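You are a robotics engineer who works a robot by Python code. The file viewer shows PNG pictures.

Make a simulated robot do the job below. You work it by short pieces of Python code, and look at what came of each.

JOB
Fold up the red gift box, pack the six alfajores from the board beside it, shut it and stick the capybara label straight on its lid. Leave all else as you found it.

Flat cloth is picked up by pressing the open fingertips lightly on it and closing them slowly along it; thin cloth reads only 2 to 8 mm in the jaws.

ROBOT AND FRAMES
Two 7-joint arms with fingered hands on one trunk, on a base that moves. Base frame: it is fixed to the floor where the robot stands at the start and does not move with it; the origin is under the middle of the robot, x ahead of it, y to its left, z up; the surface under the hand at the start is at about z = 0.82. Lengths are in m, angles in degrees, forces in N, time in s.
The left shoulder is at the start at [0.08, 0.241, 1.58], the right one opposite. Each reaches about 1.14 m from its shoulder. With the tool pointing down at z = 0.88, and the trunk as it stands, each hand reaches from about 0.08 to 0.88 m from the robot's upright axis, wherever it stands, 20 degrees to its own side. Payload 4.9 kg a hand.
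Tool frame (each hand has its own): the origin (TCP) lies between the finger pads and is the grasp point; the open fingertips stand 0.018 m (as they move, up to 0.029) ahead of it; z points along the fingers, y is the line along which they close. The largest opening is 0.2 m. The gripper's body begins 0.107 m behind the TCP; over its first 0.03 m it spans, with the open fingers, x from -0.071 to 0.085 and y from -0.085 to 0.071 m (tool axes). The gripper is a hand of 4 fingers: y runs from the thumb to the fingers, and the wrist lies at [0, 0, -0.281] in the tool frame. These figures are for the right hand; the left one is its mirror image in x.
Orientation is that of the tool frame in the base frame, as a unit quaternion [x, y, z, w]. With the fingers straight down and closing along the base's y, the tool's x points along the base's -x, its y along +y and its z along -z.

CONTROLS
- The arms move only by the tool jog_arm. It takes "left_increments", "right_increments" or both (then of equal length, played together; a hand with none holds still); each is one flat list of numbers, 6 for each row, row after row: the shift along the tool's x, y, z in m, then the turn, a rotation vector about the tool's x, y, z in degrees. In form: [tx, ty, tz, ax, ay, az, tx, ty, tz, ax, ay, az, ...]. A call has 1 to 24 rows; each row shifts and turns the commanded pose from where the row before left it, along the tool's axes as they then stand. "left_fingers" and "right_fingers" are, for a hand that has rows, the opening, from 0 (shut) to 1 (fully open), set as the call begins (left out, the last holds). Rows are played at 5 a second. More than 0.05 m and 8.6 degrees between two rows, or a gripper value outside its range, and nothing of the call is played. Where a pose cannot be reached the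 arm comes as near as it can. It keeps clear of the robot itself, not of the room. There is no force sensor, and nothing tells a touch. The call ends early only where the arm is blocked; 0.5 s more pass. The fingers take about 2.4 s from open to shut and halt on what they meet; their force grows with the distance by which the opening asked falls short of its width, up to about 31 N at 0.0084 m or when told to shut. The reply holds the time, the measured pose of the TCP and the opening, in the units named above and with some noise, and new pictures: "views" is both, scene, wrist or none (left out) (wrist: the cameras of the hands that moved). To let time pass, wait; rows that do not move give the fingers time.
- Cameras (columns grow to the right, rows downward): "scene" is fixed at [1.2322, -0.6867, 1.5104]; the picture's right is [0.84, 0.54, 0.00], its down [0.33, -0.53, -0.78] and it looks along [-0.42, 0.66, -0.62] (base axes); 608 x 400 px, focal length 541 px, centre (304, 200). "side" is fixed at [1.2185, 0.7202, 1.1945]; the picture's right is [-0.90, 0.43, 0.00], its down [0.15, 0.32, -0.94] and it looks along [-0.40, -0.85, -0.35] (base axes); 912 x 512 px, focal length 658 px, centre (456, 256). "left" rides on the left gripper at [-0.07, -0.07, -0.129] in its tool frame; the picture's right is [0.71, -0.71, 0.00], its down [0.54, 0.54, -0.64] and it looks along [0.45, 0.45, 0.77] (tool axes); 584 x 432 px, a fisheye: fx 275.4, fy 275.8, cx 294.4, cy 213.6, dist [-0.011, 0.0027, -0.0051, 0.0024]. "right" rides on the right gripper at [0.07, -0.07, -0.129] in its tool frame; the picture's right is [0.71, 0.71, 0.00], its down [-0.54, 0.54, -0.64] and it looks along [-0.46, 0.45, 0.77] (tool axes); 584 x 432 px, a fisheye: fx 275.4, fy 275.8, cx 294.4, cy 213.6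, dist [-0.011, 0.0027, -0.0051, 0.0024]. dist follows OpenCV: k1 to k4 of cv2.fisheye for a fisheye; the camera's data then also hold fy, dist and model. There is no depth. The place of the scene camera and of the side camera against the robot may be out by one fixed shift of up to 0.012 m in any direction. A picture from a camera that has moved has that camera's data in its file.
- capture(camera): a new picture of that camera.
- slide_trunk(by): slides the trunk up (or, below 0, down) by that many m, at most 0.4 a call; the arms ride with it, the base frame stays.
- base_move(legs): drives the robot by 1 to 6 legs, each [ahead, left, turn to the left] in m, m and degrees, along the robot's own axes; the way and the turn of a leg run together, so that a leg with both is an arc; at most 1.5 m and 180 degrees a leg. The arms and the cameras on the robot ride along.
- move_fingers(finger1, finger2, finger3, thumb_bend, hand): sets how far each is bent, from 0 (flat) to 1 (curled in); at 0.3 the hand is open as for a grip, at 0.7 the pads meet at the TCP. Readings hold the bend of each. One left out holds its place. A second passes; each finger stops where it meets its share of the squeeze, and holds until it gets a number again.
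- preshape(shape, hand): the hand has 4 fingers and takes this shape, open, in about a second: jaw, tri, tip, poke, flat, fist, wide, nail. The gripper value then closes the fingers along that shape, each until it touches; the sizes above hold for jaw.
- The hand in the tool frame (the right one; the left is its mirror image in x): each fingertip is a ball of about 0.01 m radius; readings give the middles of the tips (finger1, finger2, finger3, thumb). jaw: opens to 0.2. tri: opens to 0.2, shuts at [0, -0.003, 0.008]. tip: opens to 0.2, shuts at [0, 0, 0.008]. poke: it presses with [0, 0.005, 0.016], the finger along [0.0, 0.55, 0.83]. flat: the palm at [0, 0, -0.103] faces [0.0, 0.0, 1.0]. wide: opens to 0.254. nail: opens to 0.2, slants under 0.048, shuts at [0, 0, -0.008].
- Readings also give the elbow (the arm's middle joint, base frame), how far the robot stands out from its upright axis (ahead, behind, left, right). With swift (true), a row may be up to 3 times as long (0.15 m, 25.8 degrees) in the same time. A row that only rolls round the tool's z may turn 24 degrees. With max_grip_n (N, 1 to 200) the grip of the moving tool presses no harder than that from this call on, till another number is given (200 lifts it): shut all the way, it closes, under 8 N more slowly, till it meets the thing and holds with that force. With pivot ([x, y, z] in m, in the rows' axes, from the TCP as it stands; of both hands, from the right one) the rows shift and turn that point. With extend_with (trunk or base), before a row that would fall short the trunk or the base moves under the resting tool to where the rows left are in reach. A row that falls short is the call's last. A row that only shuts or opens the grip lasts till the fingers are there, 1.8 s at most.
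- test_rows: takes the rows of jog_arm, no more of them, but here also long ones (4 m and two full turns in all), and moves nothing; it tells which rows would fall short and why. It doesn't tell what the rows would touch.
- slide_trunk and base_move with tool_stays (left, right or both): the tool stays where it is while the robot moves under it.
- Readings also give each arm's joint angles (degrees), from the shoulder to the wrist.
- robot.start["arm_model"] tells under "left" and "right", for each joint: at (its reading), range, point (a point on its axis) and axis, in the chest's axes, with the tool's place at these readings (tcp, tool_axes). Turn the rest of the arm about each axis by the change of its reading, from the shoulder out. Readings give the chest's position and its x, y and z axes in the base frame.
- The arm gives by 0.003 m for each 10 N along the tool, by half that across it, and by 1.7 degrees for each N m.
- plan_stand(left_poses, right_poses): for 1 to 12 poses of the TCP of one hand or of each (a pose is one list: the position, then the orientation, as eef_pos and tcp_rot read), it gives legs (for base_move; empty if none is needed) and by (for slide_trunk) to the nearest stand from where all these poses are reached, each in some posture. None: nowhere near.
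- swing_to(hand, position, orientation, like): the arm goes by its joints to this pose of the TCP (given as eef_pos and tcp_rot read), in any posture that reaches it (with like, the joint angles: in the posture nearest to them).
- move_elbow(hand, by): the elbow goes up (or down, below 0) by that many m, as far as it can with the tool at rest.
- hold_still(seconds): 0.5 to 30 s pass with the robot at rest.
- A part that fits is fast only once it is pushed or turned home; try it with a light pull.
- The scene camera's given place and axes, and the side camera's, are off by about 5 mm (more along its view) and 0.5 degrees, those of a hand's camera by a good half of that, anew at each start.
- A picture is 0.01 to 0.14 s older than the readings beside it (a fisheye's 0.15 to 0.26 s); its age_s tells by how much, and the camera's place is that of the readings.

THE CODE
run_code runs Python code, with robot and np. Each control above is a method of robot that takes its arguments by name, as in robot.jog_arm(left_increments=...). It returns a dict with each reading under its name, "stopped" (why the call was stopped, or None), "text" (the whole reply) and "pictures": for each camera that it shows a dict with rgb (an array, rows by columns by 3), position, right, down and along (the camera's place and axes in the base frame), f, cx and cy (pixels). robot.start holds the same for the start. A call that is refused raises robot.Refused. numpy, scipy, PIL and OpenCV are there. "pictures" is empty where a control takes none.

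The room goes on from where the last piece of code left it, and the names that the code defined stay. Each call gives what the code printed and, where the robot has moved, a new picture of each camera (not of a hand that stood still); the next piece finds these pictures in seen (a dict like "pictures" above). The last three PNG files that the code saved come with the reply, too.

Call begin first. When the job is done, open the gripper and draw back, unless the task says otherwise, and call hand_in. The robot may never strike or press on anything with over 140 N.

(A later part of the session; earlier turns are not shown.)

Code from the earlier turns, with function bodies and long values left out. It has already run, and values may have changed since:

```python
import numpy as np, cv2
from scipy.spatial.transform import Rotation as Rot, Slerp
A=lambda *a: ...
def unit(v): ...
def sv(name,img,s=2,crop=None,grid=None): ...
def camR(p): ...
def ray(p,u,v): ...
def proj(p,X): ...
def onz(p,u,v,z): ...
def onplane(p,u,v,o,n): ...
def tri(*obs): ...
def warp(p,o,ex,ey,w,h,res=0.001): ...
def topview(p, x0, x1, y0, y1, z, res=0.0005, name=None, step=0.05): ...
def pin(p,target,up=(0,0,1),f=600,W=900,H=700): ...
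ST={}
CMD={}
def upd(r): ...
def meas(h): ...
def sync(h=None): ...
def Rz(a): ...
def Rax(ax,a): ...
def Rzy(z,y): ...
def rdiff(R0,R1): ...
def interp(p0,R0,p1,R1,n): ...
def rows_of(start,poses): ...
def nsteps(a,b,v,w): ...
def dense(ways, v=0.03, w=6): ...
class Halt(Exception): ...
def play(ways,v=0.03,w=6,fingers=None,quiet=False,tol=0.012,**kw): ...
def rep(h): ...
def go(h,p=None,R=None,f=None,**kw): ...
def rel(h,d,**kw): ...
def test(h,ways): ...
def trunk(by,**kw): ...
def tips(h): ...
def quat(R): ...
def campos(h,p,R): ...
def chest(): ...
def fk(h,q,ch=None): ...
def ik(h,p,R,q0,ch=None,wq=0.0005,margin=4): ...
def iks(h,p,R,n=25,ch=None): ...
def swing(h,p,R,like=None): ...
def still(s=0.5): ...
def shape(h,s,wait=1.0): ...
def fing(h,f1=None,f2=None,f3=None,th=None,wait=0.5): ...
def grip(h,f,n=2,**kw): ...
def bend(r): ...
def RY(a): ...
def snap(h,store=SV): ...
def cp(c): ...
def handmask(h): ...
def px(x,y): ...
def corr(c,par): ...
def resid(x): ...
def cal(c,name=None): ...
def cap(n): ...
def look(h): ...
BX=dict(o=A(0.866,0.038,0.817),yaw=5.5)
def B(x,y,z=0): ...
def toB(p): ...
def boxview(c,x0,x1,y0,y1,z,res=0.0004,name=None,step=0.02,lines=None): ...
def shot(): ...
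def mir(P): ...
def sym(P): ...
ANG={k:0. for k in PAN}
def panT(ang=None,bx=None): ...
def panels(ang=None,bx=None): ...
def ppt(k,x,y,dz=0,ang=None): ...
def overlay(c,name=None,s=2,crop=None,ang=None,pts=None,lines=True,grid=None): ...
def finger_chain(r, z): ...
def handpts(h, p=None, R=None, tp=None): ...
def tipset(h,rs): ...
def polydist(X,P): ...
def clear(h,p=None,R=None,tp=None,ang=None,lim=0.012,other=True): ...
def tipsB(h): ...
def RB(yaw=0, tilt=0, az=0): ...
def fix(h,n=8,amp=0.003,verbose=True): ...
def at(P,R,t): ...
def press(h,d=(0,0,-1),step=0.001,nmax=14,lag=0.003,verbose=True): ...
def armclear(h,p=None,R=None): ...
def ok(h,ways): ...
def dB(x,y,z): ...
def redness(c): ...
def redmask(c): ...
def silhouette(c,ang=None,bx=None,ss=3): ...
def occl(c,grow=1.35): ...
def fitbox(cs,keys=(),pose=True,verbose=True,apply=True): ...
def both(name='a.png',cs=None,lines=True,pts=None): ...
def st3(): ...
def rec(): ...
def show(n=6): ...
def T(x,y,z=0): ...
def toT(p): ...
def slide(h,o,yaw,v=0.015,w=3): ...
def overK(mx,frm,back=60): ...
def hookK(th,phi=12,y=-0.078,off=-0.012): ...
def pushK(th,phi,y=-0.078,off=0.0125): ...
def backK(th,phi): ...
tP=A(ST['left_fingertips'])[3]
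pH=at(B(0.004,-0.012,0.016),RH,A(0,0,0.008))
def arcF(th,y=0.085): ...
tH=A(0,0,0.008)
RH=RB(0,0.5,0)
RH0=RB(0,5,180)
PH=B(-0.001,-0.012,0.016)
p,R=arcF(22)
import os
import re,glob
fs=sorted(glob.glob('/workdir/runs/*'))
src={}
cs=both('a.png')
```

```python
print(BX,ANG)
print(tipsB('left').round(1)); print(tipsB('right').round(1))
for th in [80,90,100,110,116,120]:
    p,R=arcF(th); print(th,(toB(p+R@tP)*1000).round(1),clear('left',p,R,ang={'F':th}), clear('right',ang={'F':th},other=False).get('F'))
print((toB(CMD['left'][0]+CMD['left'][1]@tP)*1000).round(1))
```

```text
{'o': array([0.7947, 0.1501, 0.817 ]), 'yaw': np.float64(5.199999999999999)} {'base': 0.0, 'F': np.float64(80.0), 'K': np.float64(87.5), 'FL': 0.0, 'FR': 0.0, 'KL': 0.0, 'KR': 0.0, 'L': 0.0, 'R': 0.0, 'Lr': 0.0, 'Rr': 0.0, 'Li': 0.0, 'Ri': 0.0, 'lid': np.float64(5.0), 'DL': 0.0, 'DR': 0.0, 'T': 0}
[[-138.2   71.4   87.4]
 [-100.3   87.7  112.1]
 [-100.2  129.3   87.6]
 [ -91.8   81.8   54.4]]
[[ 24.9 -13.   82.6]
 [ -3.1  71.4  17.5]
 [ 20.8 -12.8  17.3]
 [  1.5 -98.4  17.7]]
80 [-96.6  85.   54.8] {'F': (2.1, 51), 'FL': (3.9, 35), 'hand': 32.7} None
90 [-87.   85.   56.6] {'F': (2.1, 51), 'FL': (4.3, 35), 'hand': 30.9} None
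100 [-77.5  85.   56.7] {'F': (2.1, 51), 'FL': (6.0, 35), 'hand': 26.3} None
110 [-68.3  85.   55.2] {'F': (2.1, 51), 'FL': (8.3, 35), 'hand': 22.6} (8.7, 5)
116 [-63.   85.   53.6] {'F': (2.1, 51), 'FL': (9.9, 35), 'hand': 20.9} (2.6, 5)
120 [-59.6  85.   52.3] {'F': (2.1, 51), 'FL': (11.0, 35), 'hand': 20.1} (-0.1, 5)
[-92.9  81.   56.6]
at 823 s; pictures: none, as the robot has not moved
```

```python
w=[arcF(t) for t in [95,100,105,110]]
ok('left',w); play({'left':w},v=0.004,w=2); still(0.5)
ANG['F']=103
cs=[cap('scene'),cap('side')]; fitbox(cs,['F','K']); both('a.png',cs)
print(tipsB('left').round(1)[3], tipsB('right').round(1))
```

```text
left t 825.2 p [0.7146 0.2319 0.8782] err mm [ 0.8  0.6 -0.6] rot 0.2 gap 0.0 q [5.4, -30.3, 10.6, 104.5, 51.2, -52.0, -73.4]
fit cost 5472->1403 shift mm [3.5 0. ] o [0.7982 0.1501 0.817 ] yaw 2.65 {'F': np.float64(102.0), 'K': np.float64(87.5)}
[-73.1  83.2  57.9] [[ 18.9 -12.3  78.6]
 [ -6.6  69.3  15.8]
 [ 17.7 -13.2  14.9]
 [ -1.9 -97.9  14. ]]
at 826 s; pictures: scene, left, side, a.png
```

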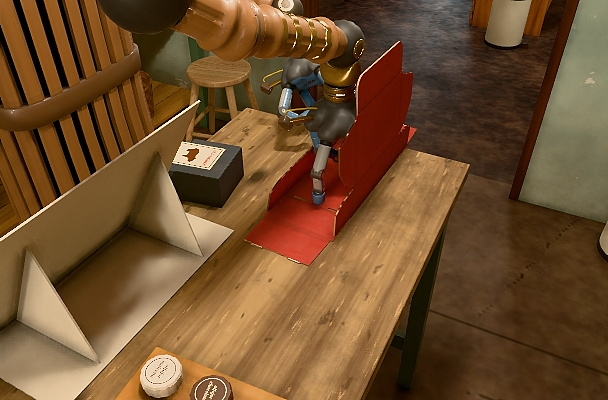

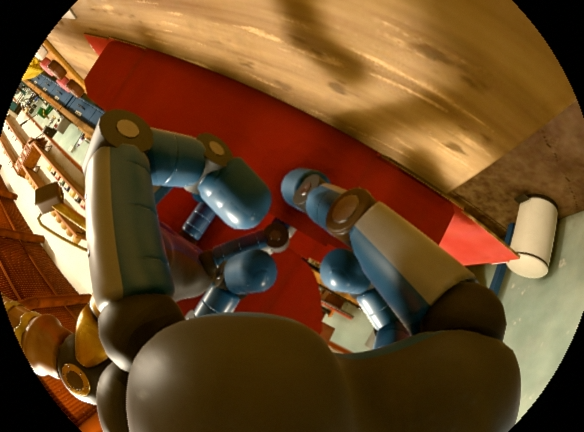

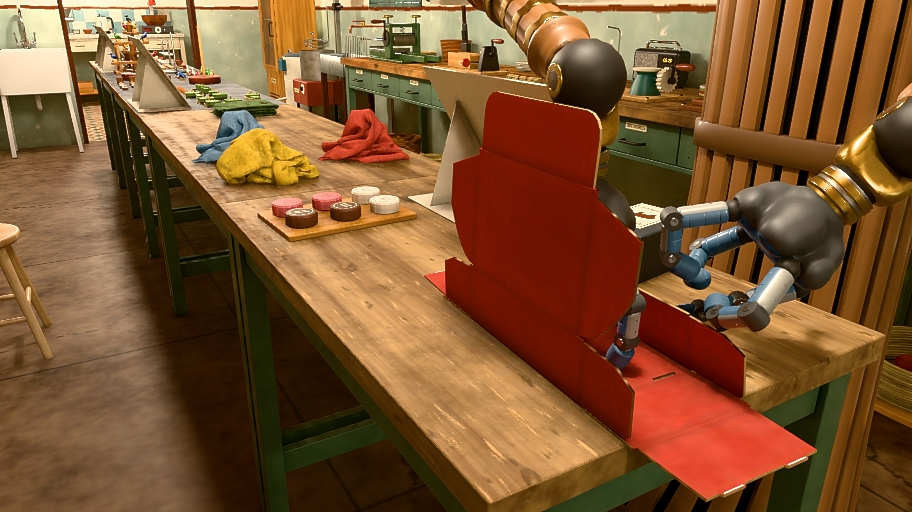

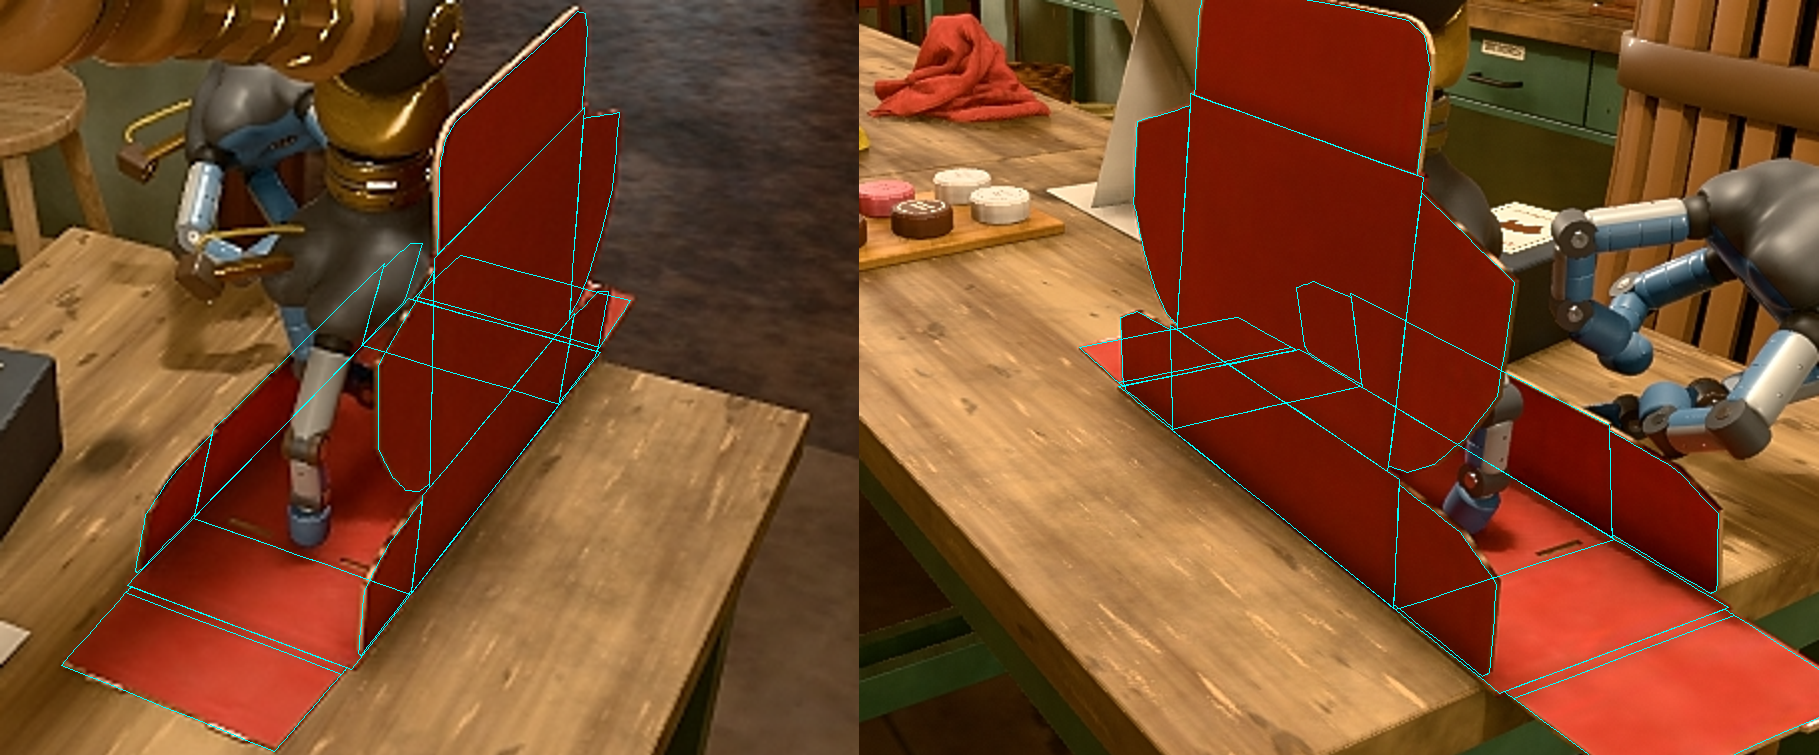

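```python
for th in [110,116,120]:
    p,R=arcF(th); print(th,clear('left',p,R,ang={'F':th}), clear('right',ang={'F':th},other=False))
w=[arcF(t) for t in [110,115,118]]
ok('left',w); play({'left':w},v=0.004,w=2); still(0.5)
ANG['F']=113
cs=[cap('scene'),cap('side')]; fitbox(cs,['F','K']); both('a.png',cs)
print(tipsB('left').round(1)[3], tipsB('right').round(1))
```

```text
110 {'F': (2.2, 51), 'FL': (8.2, 35), 'hand': 23.1} {'base': (2.0, 51), 'F': (2.4, 4), 'K': (10.5, 31), 'R': (10.3, 51), 'lid': (9.4, 56), 'table': (3.5, 51)}
116 {'F': (2.5, 51), 'FL': (9.8, 35), 'hand': 20.3} {'base': (2.0, 51), 'F': (-4.2, 5), 'K': (10.5, 31), 'R': (10.3, 51), 'lid': (9.4, 56), 'table': (3.5, 51)}
120 {'F': (2.6, 51), 'FL': (10.9, 35), 'hand': 17.9} {'base': (2.0, 51), 'F': (-6.7, 5), 'K': (10.5, 31), 'R': (10.3, 51), 'lid': (9.4, 56), 'table': (3.5, 51)}
left t 827.5 p [0.7278 0.2378 0.878 ] err mm [-0.1  2.6  1.5] rot 0.4 gap 0.0 q [4.2, -27.8, 12.3, 102.9, 51.7, -54.7, -74.7]
fit cost 12575->1415 shift mm [12.5 -2. ] o [0.8107 0.1481 0.817 ] yaw -3.35 {'F': np.float64(93.5), 'K': np.float64(88.0)}
[-83.2  82.8  56.2] [[  9.   -8.9  80.1]
 [-29.7  70.3  17.8]
 [  4.   -9.8  16.3]
 [ -2.8 -95.6  14.5]]
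at 828 s; pictures: scene, left, side, a.png
```

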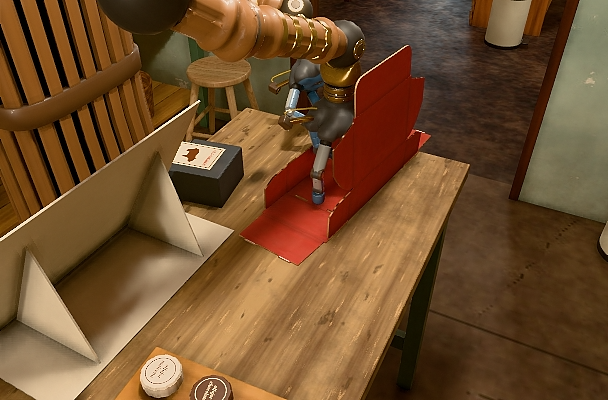

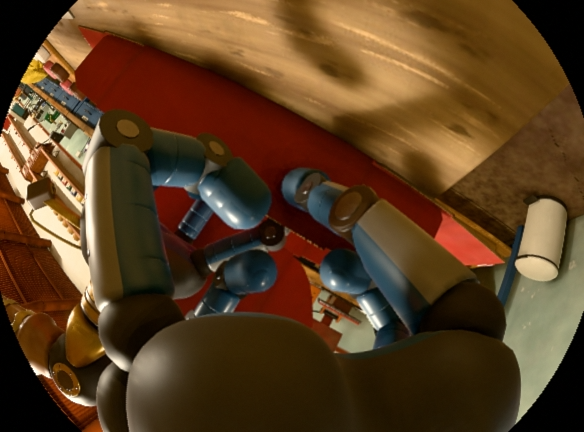

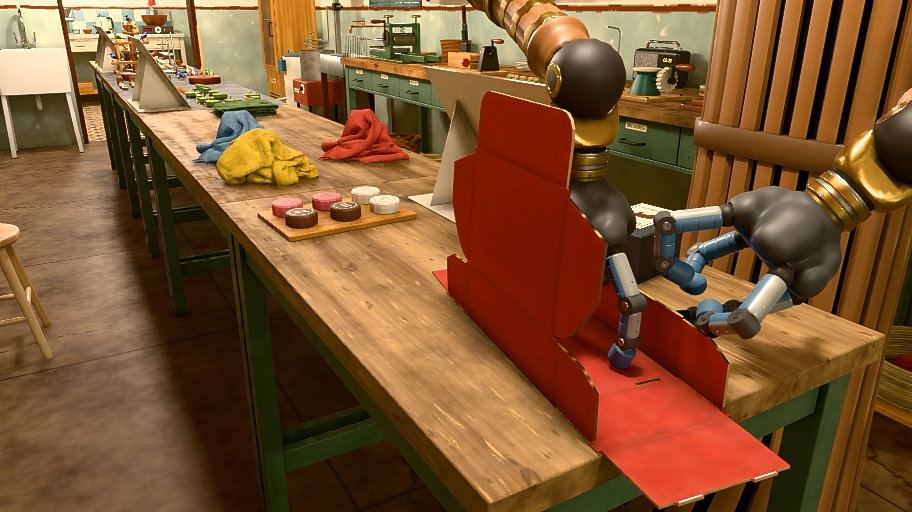

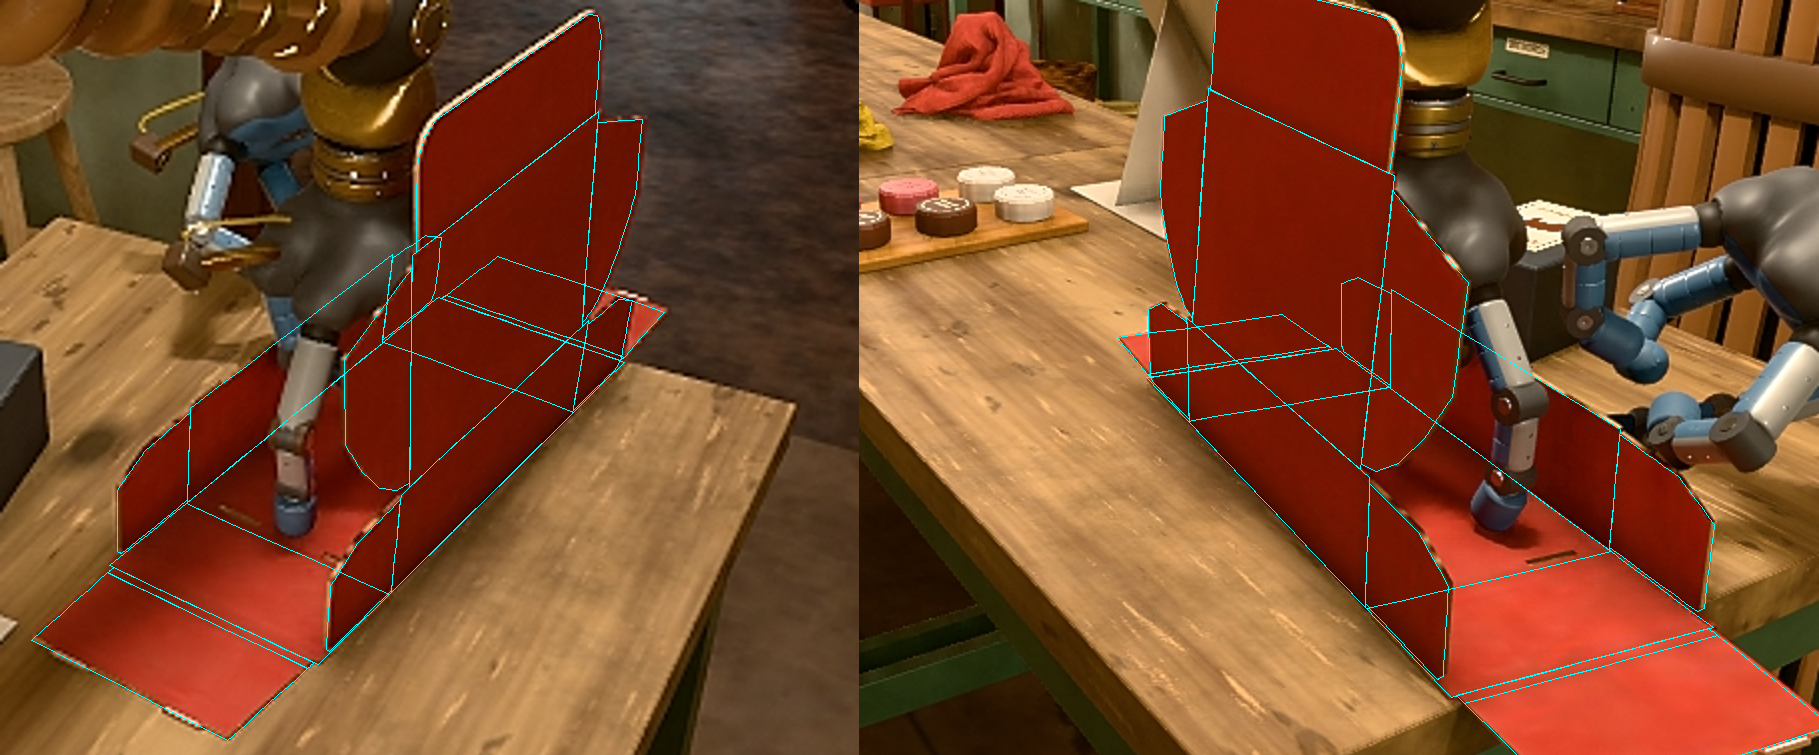

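```python
L=[];Tp=[]
for i in range(6):
    still(0.5); p,R=meas('right'); L.append(np.r_[(p-CMD['right'][0])*1000,np.degrees(Rot.from_matrix(R@CMD['right'][1].T).as_rotvec())]); Tp.append(tipsB('right'))
print(np.round(L,1)); print(np.mean(Tp,0).round(1)); print(ST['right_fingertips'],ST['right_bend'])
cs=[cap('scene'),cap('side')]; fitbox(cs,['F','K']); 
c=cap('right'); overlay(c,'a.png',2)
```

```text
[[ 1.9  0.1  5.4  0.6 -0.2 -0.3]
 [ 2.2 -0.8  4.6  0.3 -0.3 -0. ]
 [-0.6 -0.4  6.   0.4 -0.2  0.3]
 [-0.6 -0.4  6.   0.4 -0.2  0.3]
 [-0.6 -0.4  6.   0.4 -0.2  0.2]
 [-0.6 -0.4  6.   0.4 -0.2  0.2]]
[[  7.1  -8.9  82.3]
 [-36.4  70.7  16.9]
 [ -0.5  -7.4  17.9]
 [ -3.2 -96.6  15.5]]
[[-0.0253, 0.0005, -0.0577], [0.0037, 0.0865, 0.0083], [-0.0178, 0.0039, 0.0064], [0.0002, -0.0845, 0.0089]] [1.0, 0.4, 0.67, 0.41]
fit cost 1645->1550 shift mm [0.5 0. ] o [0.8112 0.1481 0.817 ] yaw -3.65 {'F': np.float64(92.0), 'K': np.float64(88.0)}
at 832 s; pictures: scene, side, a.png
```

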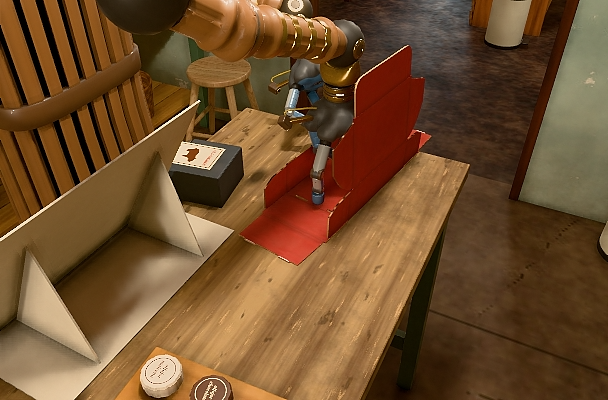

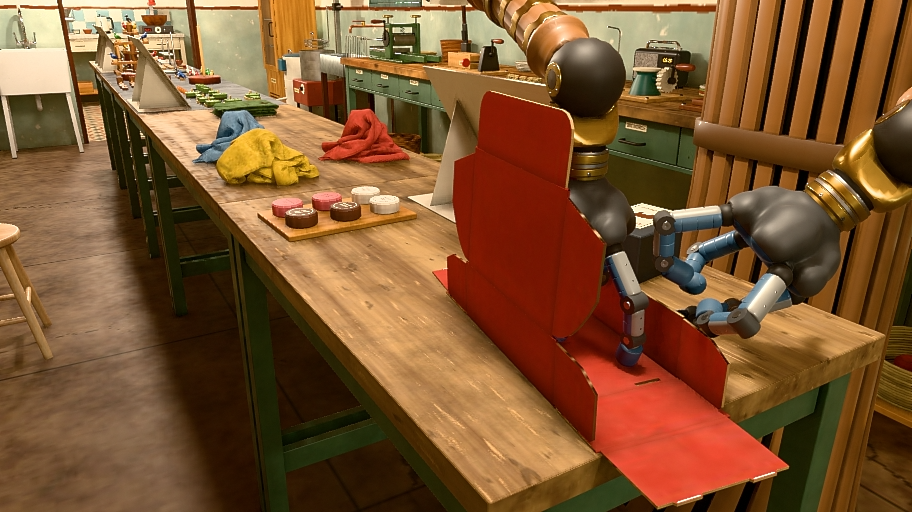

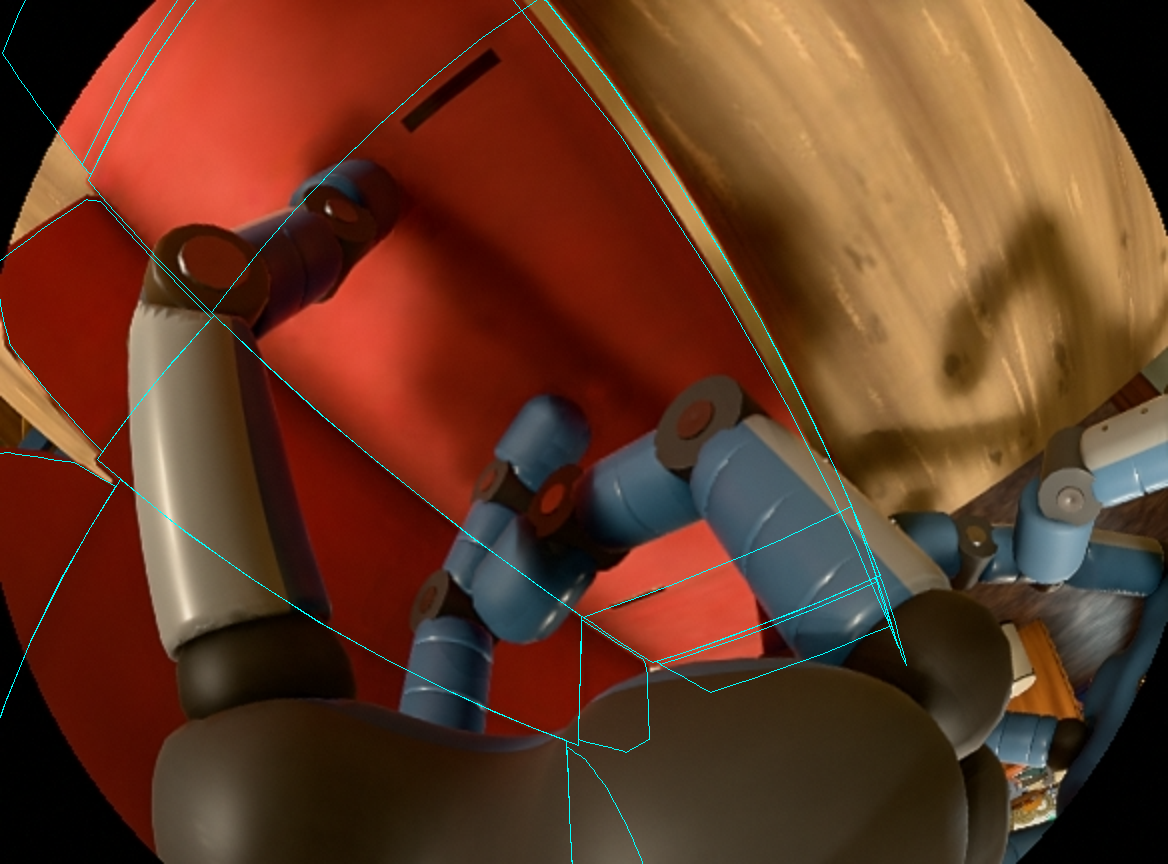

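```python
w=[arcF(t) for t in [90,80,70,62]]
ok('left',w); play({'left':w},v=0.008,w=3)
rel('right',[0,0,0.008],v=0.004); still(0.5)
ANG['F']=80
cs=[cap('scene'),cap('side')]; fitbox(cs,['F','K','lid'])
print(tipsB('right').round(1)); print(clear('right'))
p,R=CMD['right']
for dz in [0.03,0.06,0.09]: print(dz,clear('right',p+A(0,0,dz),R))
both('a.png',cs)
```

```text
left t 834.4 p [0.6997 0.243  0.8709] err mm [ 0.1 -0.3 -0.5] rot 0.2 gap 0.0 q [1.4, -28.0, 15.0, 104.4, 47.2, -61.3, -75.7]
right t 835.3 p [0.791  0.1348 0.8432] err mm [-0.7 -1.3 -0.8] rot 0.3 gap 0.0948 q [7.5, 44.2, -102.5, 72.0, 47.4, -68.7, -12.9]
fit cost 2520->1489 shift mm [0. 0.] o [0.8112 0.1481 0.817 ] yaw -3.65 {'F': np.float64(63.5), 'K': np.float64(88.0), 'lid': np.float64(5.0)}
[[  5.8  -9.   83.7]
 [-34.6  68.9  17.9]
 [  3.1 -10.1  18.3]
 [ -3.9 -97.9  18. ]]
{'base': (5.9, 25), 'table': (7.4, 25), 'hand': 26.0}
0.03 {'hand': 33.6}
0.06 {'hand': 32.4}
0.09 {'hand': 32.8}
at 836 s; pictures: scene, left, side, a.png
```

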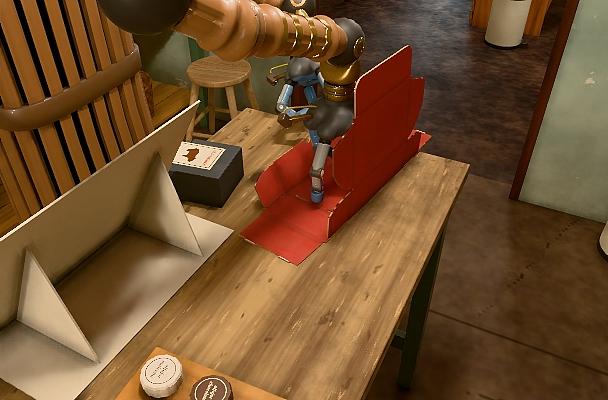

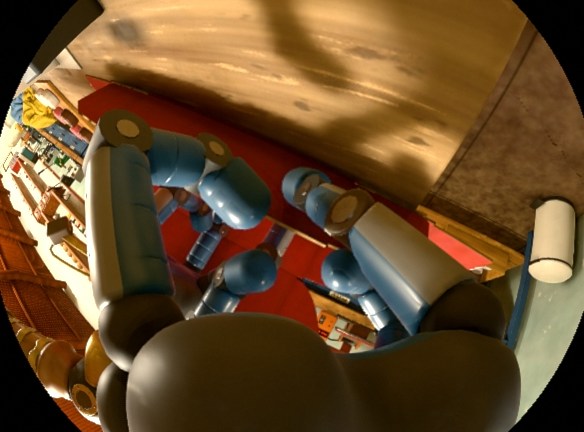

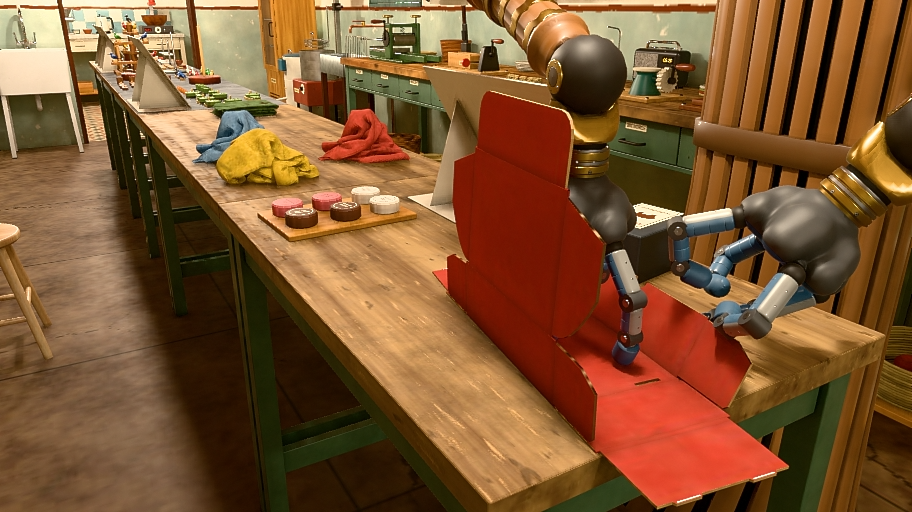

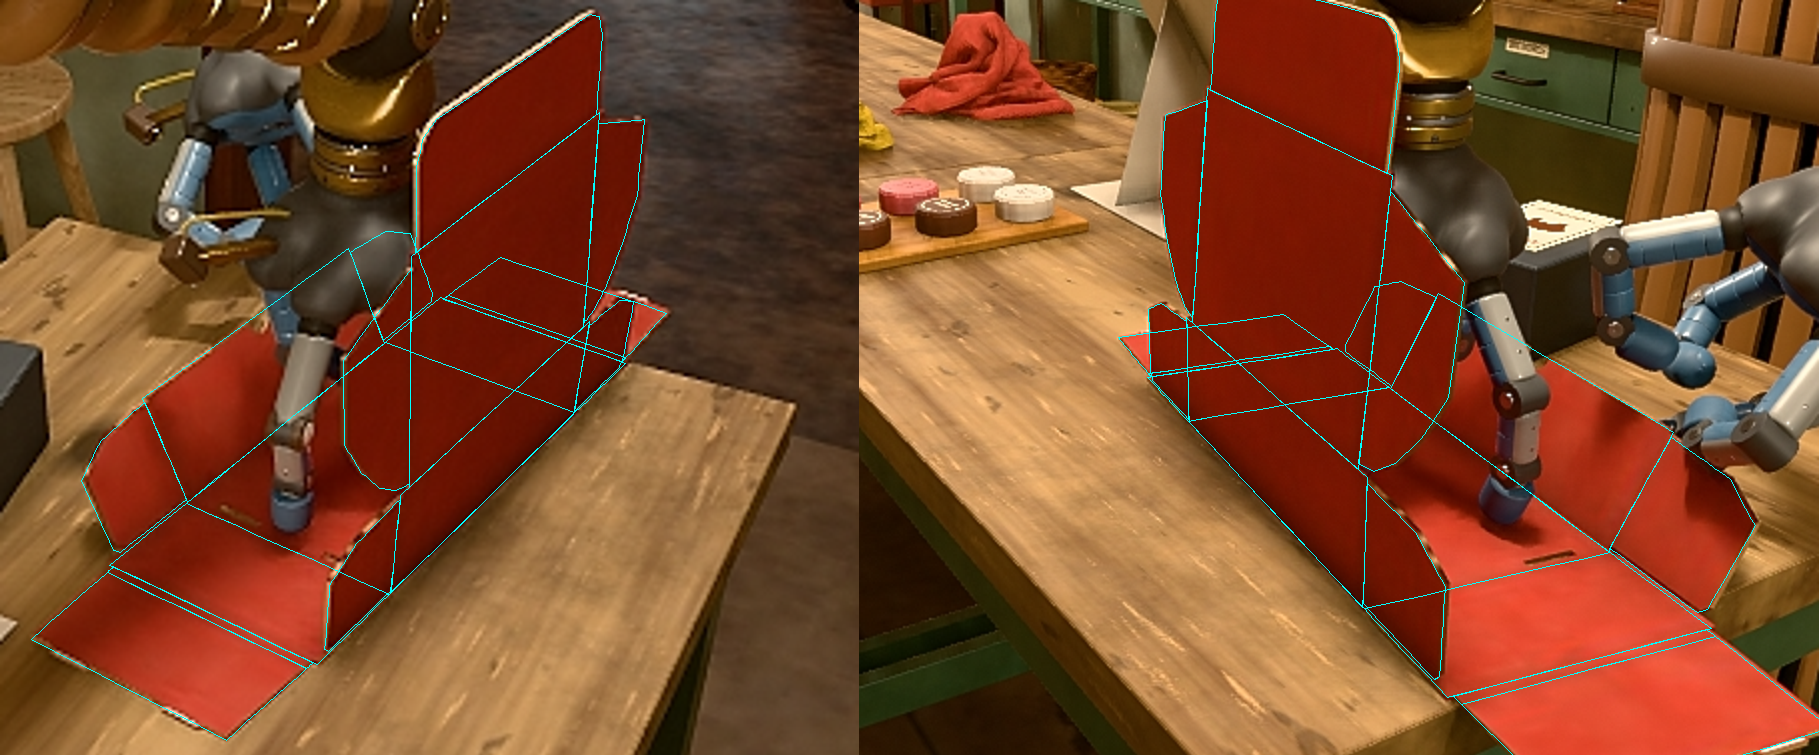

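```python
w=[arcF(t) for t in [55,45]]
ok('left',w); play({'left':w},v=0.008,w=3)
rel('right',[0,0,0.075],v=0.02); still(1.0)
cs=[cap('scene'),cap('side')]; fitbox(cs,['F','K','lid'])
still(5)
cs=[cap('scene'),cap('side')]; fitbox(cs,['F','K','lid'])
both('a.png',cs)
```

```text
left t 836.6 p [0.6887 0.2448 0.86  ] err mm [1.9 1.  0.1] rot 0.1 gap 0.0 q [1.3, -28.5, 14.3, 104.6, 43.3, -61.5, -73.3]
right t 837.8 p [0.7924 0.1356 0.9178] err mm [ 0.7 -0.5 -1.2] rot 0.3 gap 0.0948 q [11.4, 48.0, -102.2, 83.3, 48.5, -76.5, -9.3]
fit cost 2289->1860 shift mm [0. 0.] o [0.8112 0.1481 0.817 ] yaw -3.65 {'F': np.float64(50.5), 'K': np.float64(87.5), 'lid': np.float64(5.5)}
fit cost 1840->1796 shift mm [0. 0.] o [0.8112 0.1481 0.817 ] yaw -3.35 {'F': np.float64(51.0), 'K': np.float64(88.5), 'lid': np.float64(4.0)}
at 844 s; pictures: scene, right, left, side, a.png
```

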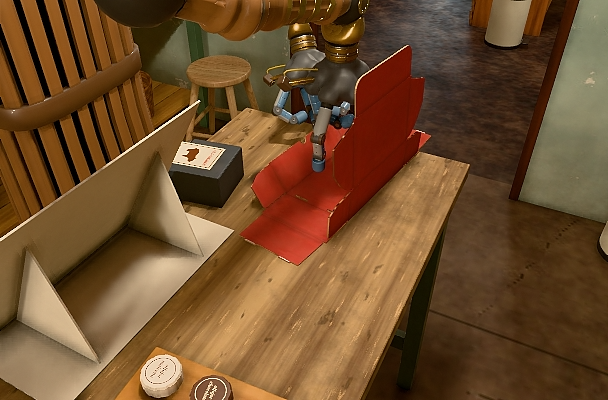

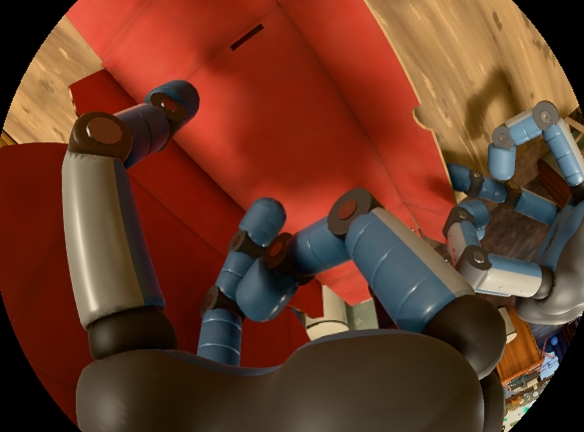

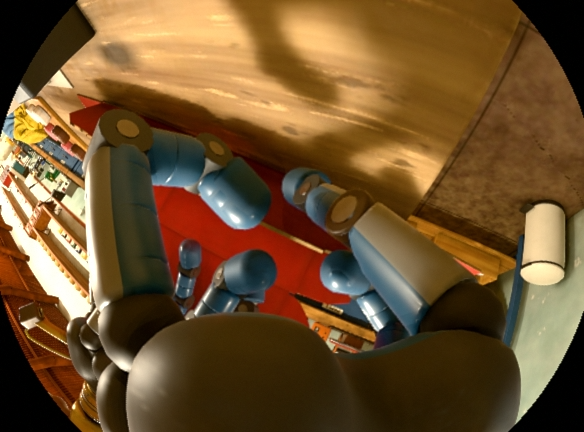

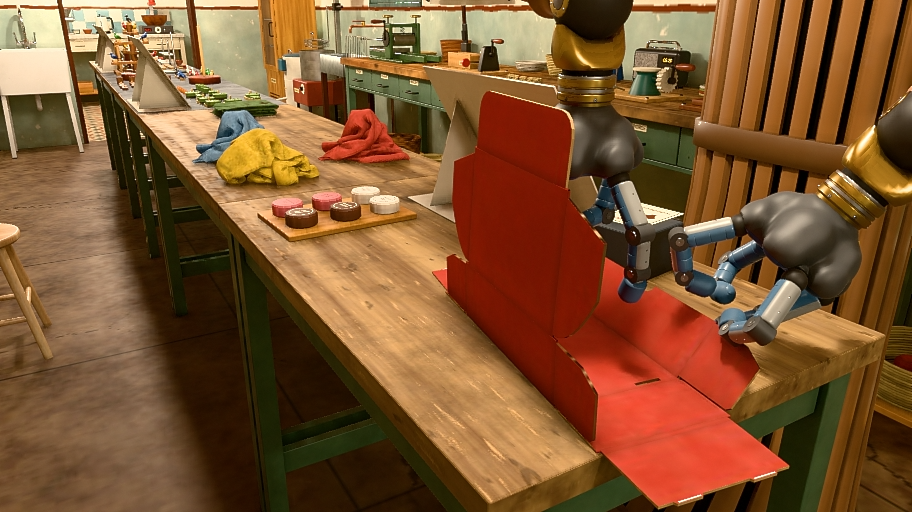

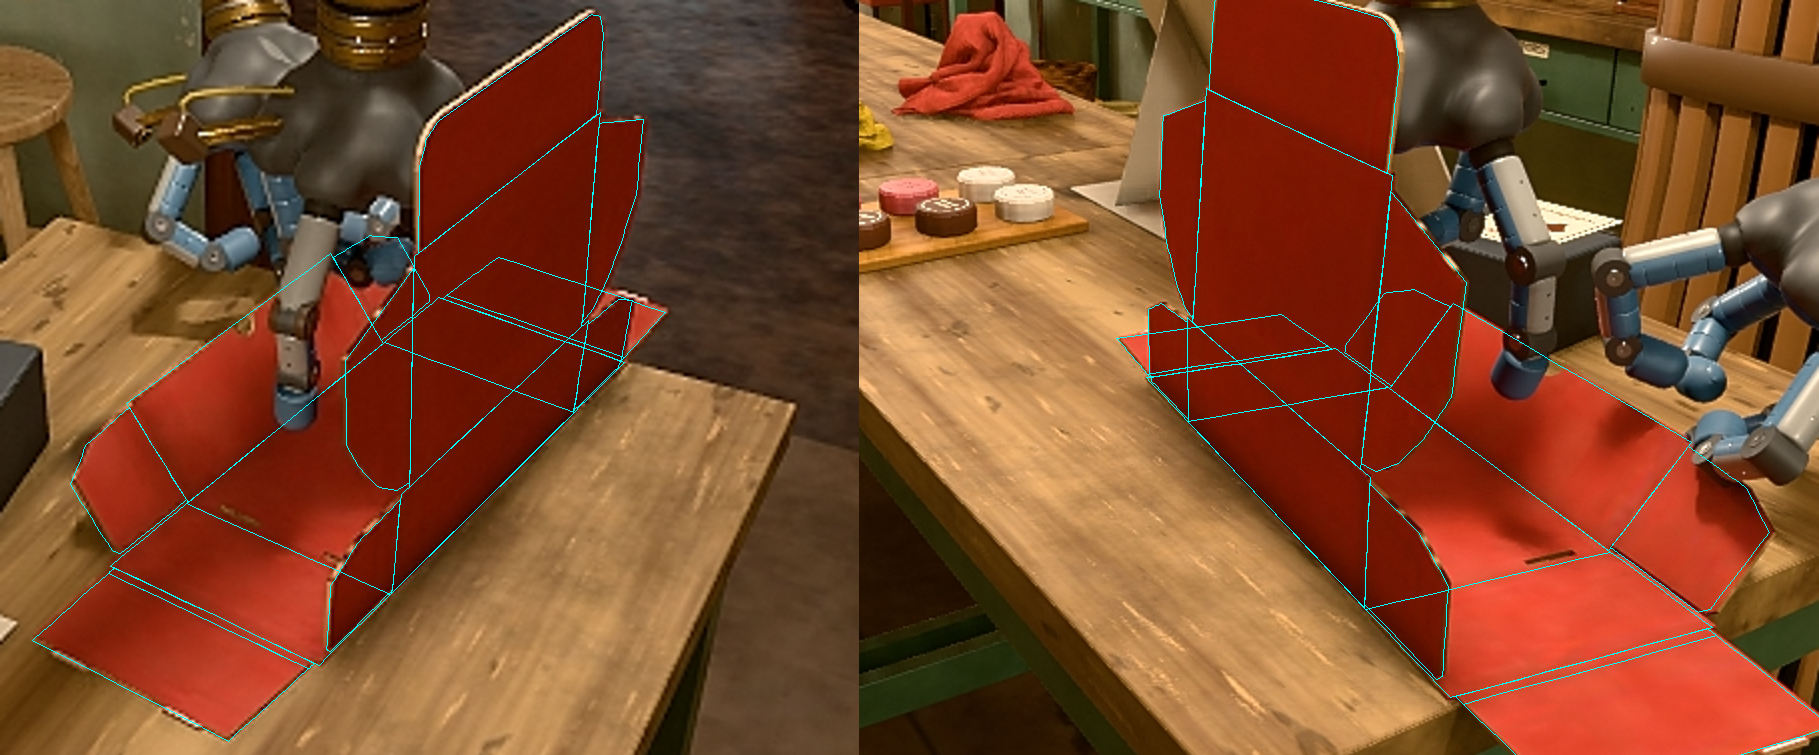

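```python
fing('right',f1=0.0,f2=0.4,f3=0.9,th=0.4,wait=1.0) if False else None
tpH=tipset('right',[(0.143,-0.012),0.085,(-0.015,-0.04),0.085])
for x,tl in [(-0.025,7),(-0.022,5),(-0.028,8)]:
  for y in [-0.012]:
    R=RB(0,tl,0); p=at(B(x,y,0.016),R,A(0,0,0.008))
    for th in [51,90,118]:
        pl,Rl=arcF(th)
        print(x,tl,th,clear('right',p,R,tp=tpH,ang={'F':th},other=handpts('left',pl,Rl)))
print(clear('right',tp=tpH))
```

```text
-0.025 7 51 {'base': (4.0, 25), 'lid': (10.5, 56), 'T': (4.8, 63), 'table': (5.5, 25), 'hand': 33.9}
-0.025 7 90 {'base': (4.0, 25), 'lid': (10.5, 56), 'T': (4.8, 63), 'table': (5.5, 25), 'hand': 25.0}
-0.025 7 118 {'base': (4.0, 25), 'F': (-4.1, 38), 'lid': (10.5, 56), 'T': (4.8, 63), 'table': (5.5, 25), 'hand': 16.5}
-0.022 5 51 {'base': (4.0, 25), 'lid': (11.9, 56), 'T': (11.8, 63), 'table': (5.5, 25), 'hand': 32.5}
-0.022 5 90 {'base': (4.0, 25), 'lid': (11.9, 56), 'T': (11.8, 63), 'table': (5.5, 25), 'hand': 24.3}
-0.022 5 118 {'base': (4.0, 25), 'F': (-2.8, 38), 'lid': (11.9, 56), 'T': (11.8, 63), 'table': (5.5, 25), 'hand': 16.4}
-0.028 8 51 {'base': (4.0, 25), 'lid': (11.4, 56), 'T': (2.7, 63), 'table': (5.5, 25), 'hand': 33.4}
-0.028 8 90 {'base': (4.0, 25), 'lid': (11.4, 56), 'T': (2.7, 63), 'table': (5.5, 25), 'hand': 24.7}
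-0.028 8 118 {'base': (4.0, 25), 'F': (-6.2, 38), 'lid': (11.4, 56), 'T': (2.7, 63), 'table': (5.5, 25), 'hand': 16.4}
{'hand': 38.2}
at 844 s; pictures: none, as the robot has not moved
```

```python
R=RB(0,5,0); pH=at(B(-0.022,-0.012,0.016),R,A(0,0,0.008))
go('right',pH+A(-0.004,0,0.085),R,v=0.015)
fing('right',f1=0.0,f2=0.4,f3=0.76,th=0.4,wait=1.0)
print(ST['right_fingertips'])
fix('right',n=6,amp=0.002)
for dz in [0.05,0.02,0.003]: print(dz,clear('right',pH+A(0,0,dz),R))
print(clear('right',pH,R,ang={'F':118}))
go('right',pH+A(0,0,0.03),R,v=0.015); go('right',pH+A(0,0,0.006),R,v=0.008); still(0.5)
print(tipsB('right').round(1)); cs=both('a.png')
```

```text
right t 844.7 p [0.7865 0.135  0.9258] err mm [ 1.3 -2.4 -0.2] rot 0.2 gap 0.0948 q [11.5, 46.7, -99.0, 82.1, 52.1, -78.5, -3.0]
[[0.0325, 0.0004, 0.0022], [-0.0004, 0.0847, 0.008], [0.0038, -0.0006, -0.0022], [-0.0001, -0.0849, 0.0085]]
fix right [-0.3 -0.9  0.6] [-0.13 -0.14  0.09] sd [0.3 1.  0.7] [0.12 0.11 0.13]
0.05 {'lid': (9.7, 56), 'hand': 44.8}
0.02 {'lid': (11.0, 56), 'hand': 41.5}
0.003 {'base': (6.5, 51), 'F': (11.6, 8), 'lid': (11.7, 56), 'table': (8.0, 51), 'hand': 35.2}
{'base': (3.5, 51), 'F': (11.9, 45), 'R': (12.0, 51), 'lid': (11.9, 56), 'T': (11.8, 63), 'table': (5.0, 51), 'hand': 34.5}
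right t 855.6 p [0.7878 0.1382 0.8684] err mm [-1.4  0.8 -2.6] rot 0.3 gap 0.1492 q [8.4, 44.0, -98.5, 73.1, 51.4, -72.5, -6.8]
right t 856.6 p [0.7888 0.1363 0.846 ] err mm [-0.4 -1.1 -1. ] rot 0.2 gap 0.1492 q [7.0, 42.7, -98.0, 69.2, 51.1, -70.1, -8.5]
[[-159.6  -12.2   49.8]
 [ -22.8   72.1   19.3]
 [ -26.2  -13.1   29.9]
 [ -23.4  -97.5   19. ]]
at 857 s; pictures: scene, right, side, a.png
```

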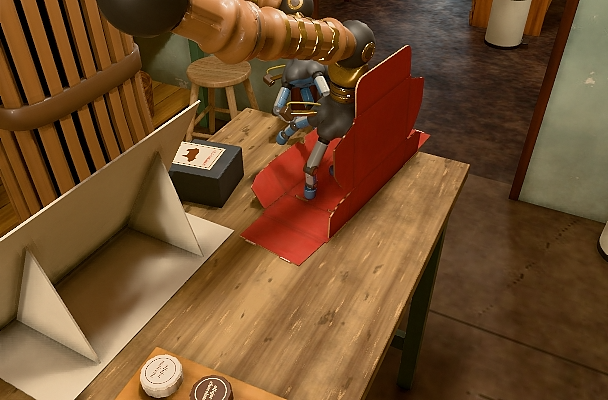

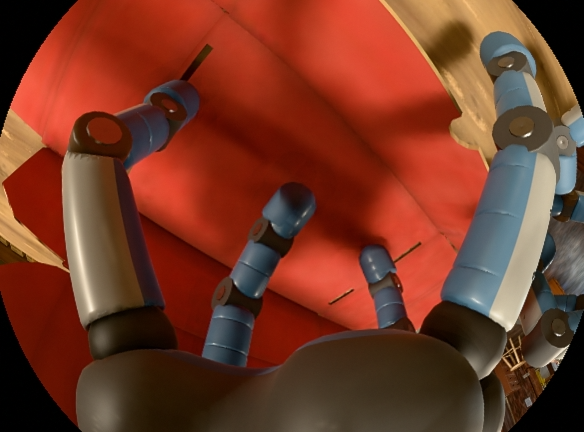

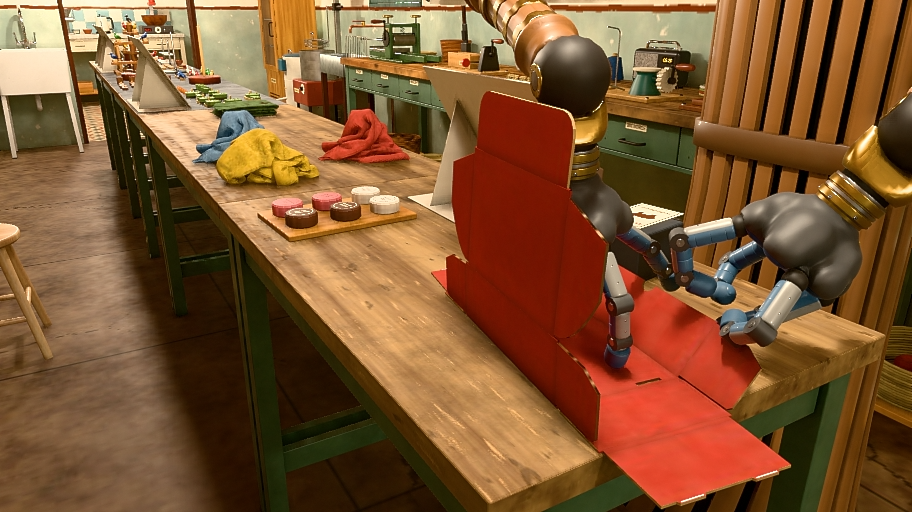

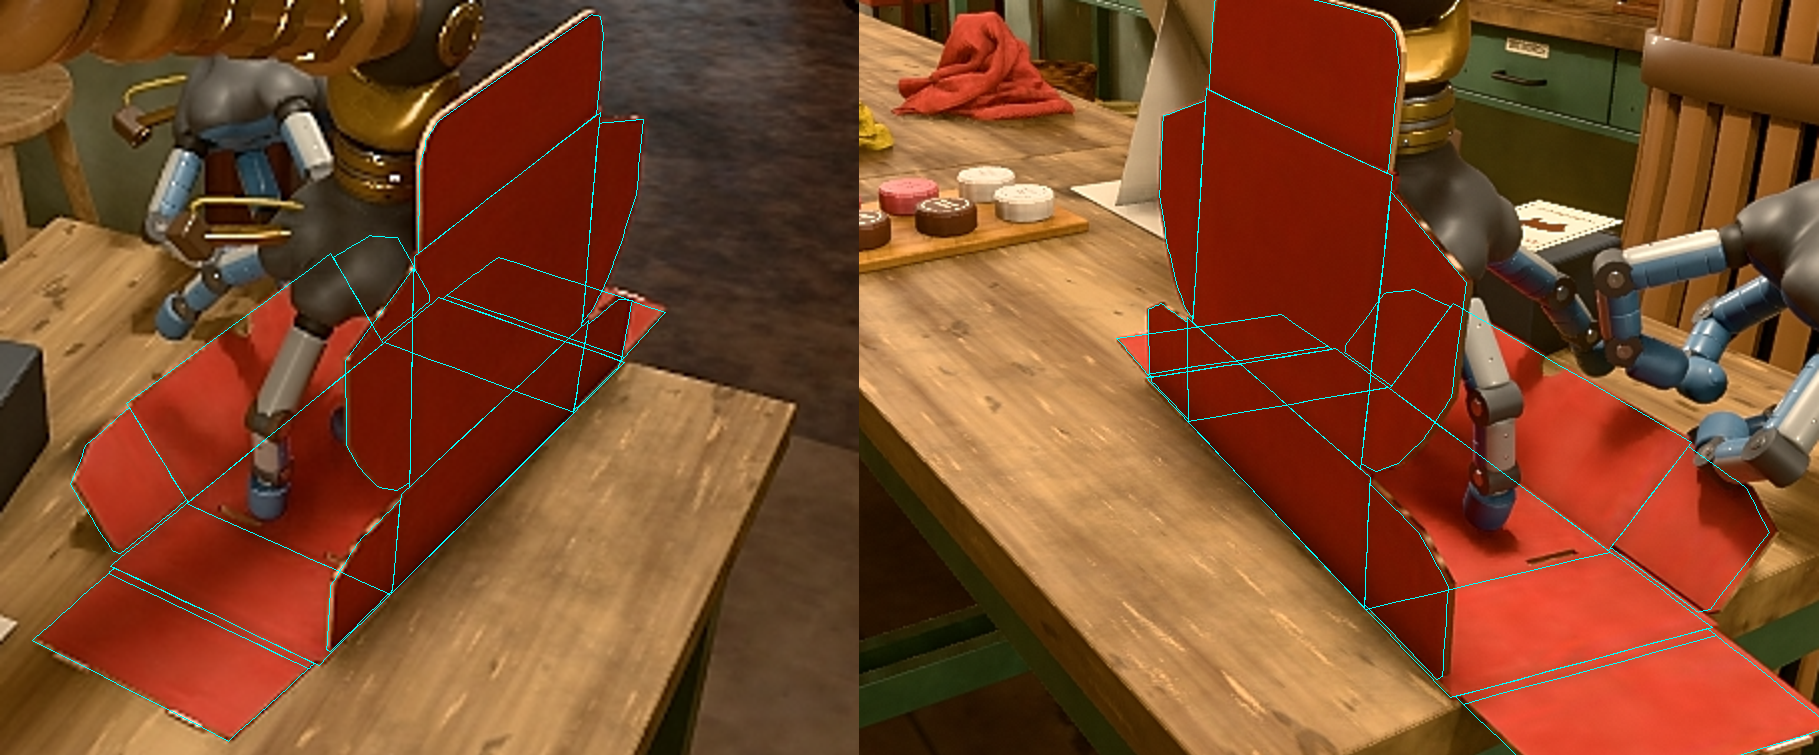

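```python
press('right',step=0.0015,nmax=12,lag=0.007)
for th in [60,90,118]:
    print(th,clear('left',*arcF(th,0.072),ang={'F':th}))
w=[arcF(t,y) for t,y in [(45,0.072),(55,0.072),(65,0.072),(75,0.072),(85,0.072),(95,0.072),(103,0.072)]]
ok('left',w); play({'left':w},v=0.006,w=2); still(0.5)
ANG['F']=98
cs=[cap('scene'),cap('side')]; fitbox(cs,['F','K']); both('a.png',cs)
print(tipsB('left').round(1)[3], tipsB('right').round(1)); rep('right')
```

```text
right lags [-2.3 -1.6 -0.5  2.4  2.9  2.9  4.6  5.5  6.5  7.4] tips [[-158.8, -8.2, 43.8], [-19.9, 77.0, 16.9], [-25.2, -8.7, 24.9], [-22.1, -103.0, 14.9]]
60 {'F': (1.5, 51), 'FL': (5.0, 35), 'hand': 19.2}
90 {'F': (2.1, 51), 'FL': (3.8, 35), 'hand': 11.3}
118 {'F': (2.6, 51), 'FL': (10.5, 35), 'hand': 1.4}
left t 872.5 p [0.736  0.2262 0.8803] err mm [-0.1 -1.7  0.3] rot 0.1 gap 0.0 q [0.9, -25.3, 14.4, 101.4, 52.6, -59.1, -78.1]
fit cost 2005->1439 shift mm [-1.  0.] o [0.8102 0.1481 0.817 ] yaw -2.90 {'F': np.float64(103.5), 'K': np.float64(88.5)}
[-72.5  70.6  58.1] [[-156.    -8.6   47.4]
 [ -19.    74.5   18. ]
 [ -22.4  -12.3   28.8]
 [ -21.3  -77.5   17.3]]
right t 873.0 p [0.7908 0.1373 0.8433] err mm [ 1.6 -0.1 11.3] rot 1.1 gap 0.14 q [6.5, 42.4, -97.4, 68.1, 50.5, -69.2, -8.5]
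at 873 s; pictures: scene, right, left, side, a.png
```

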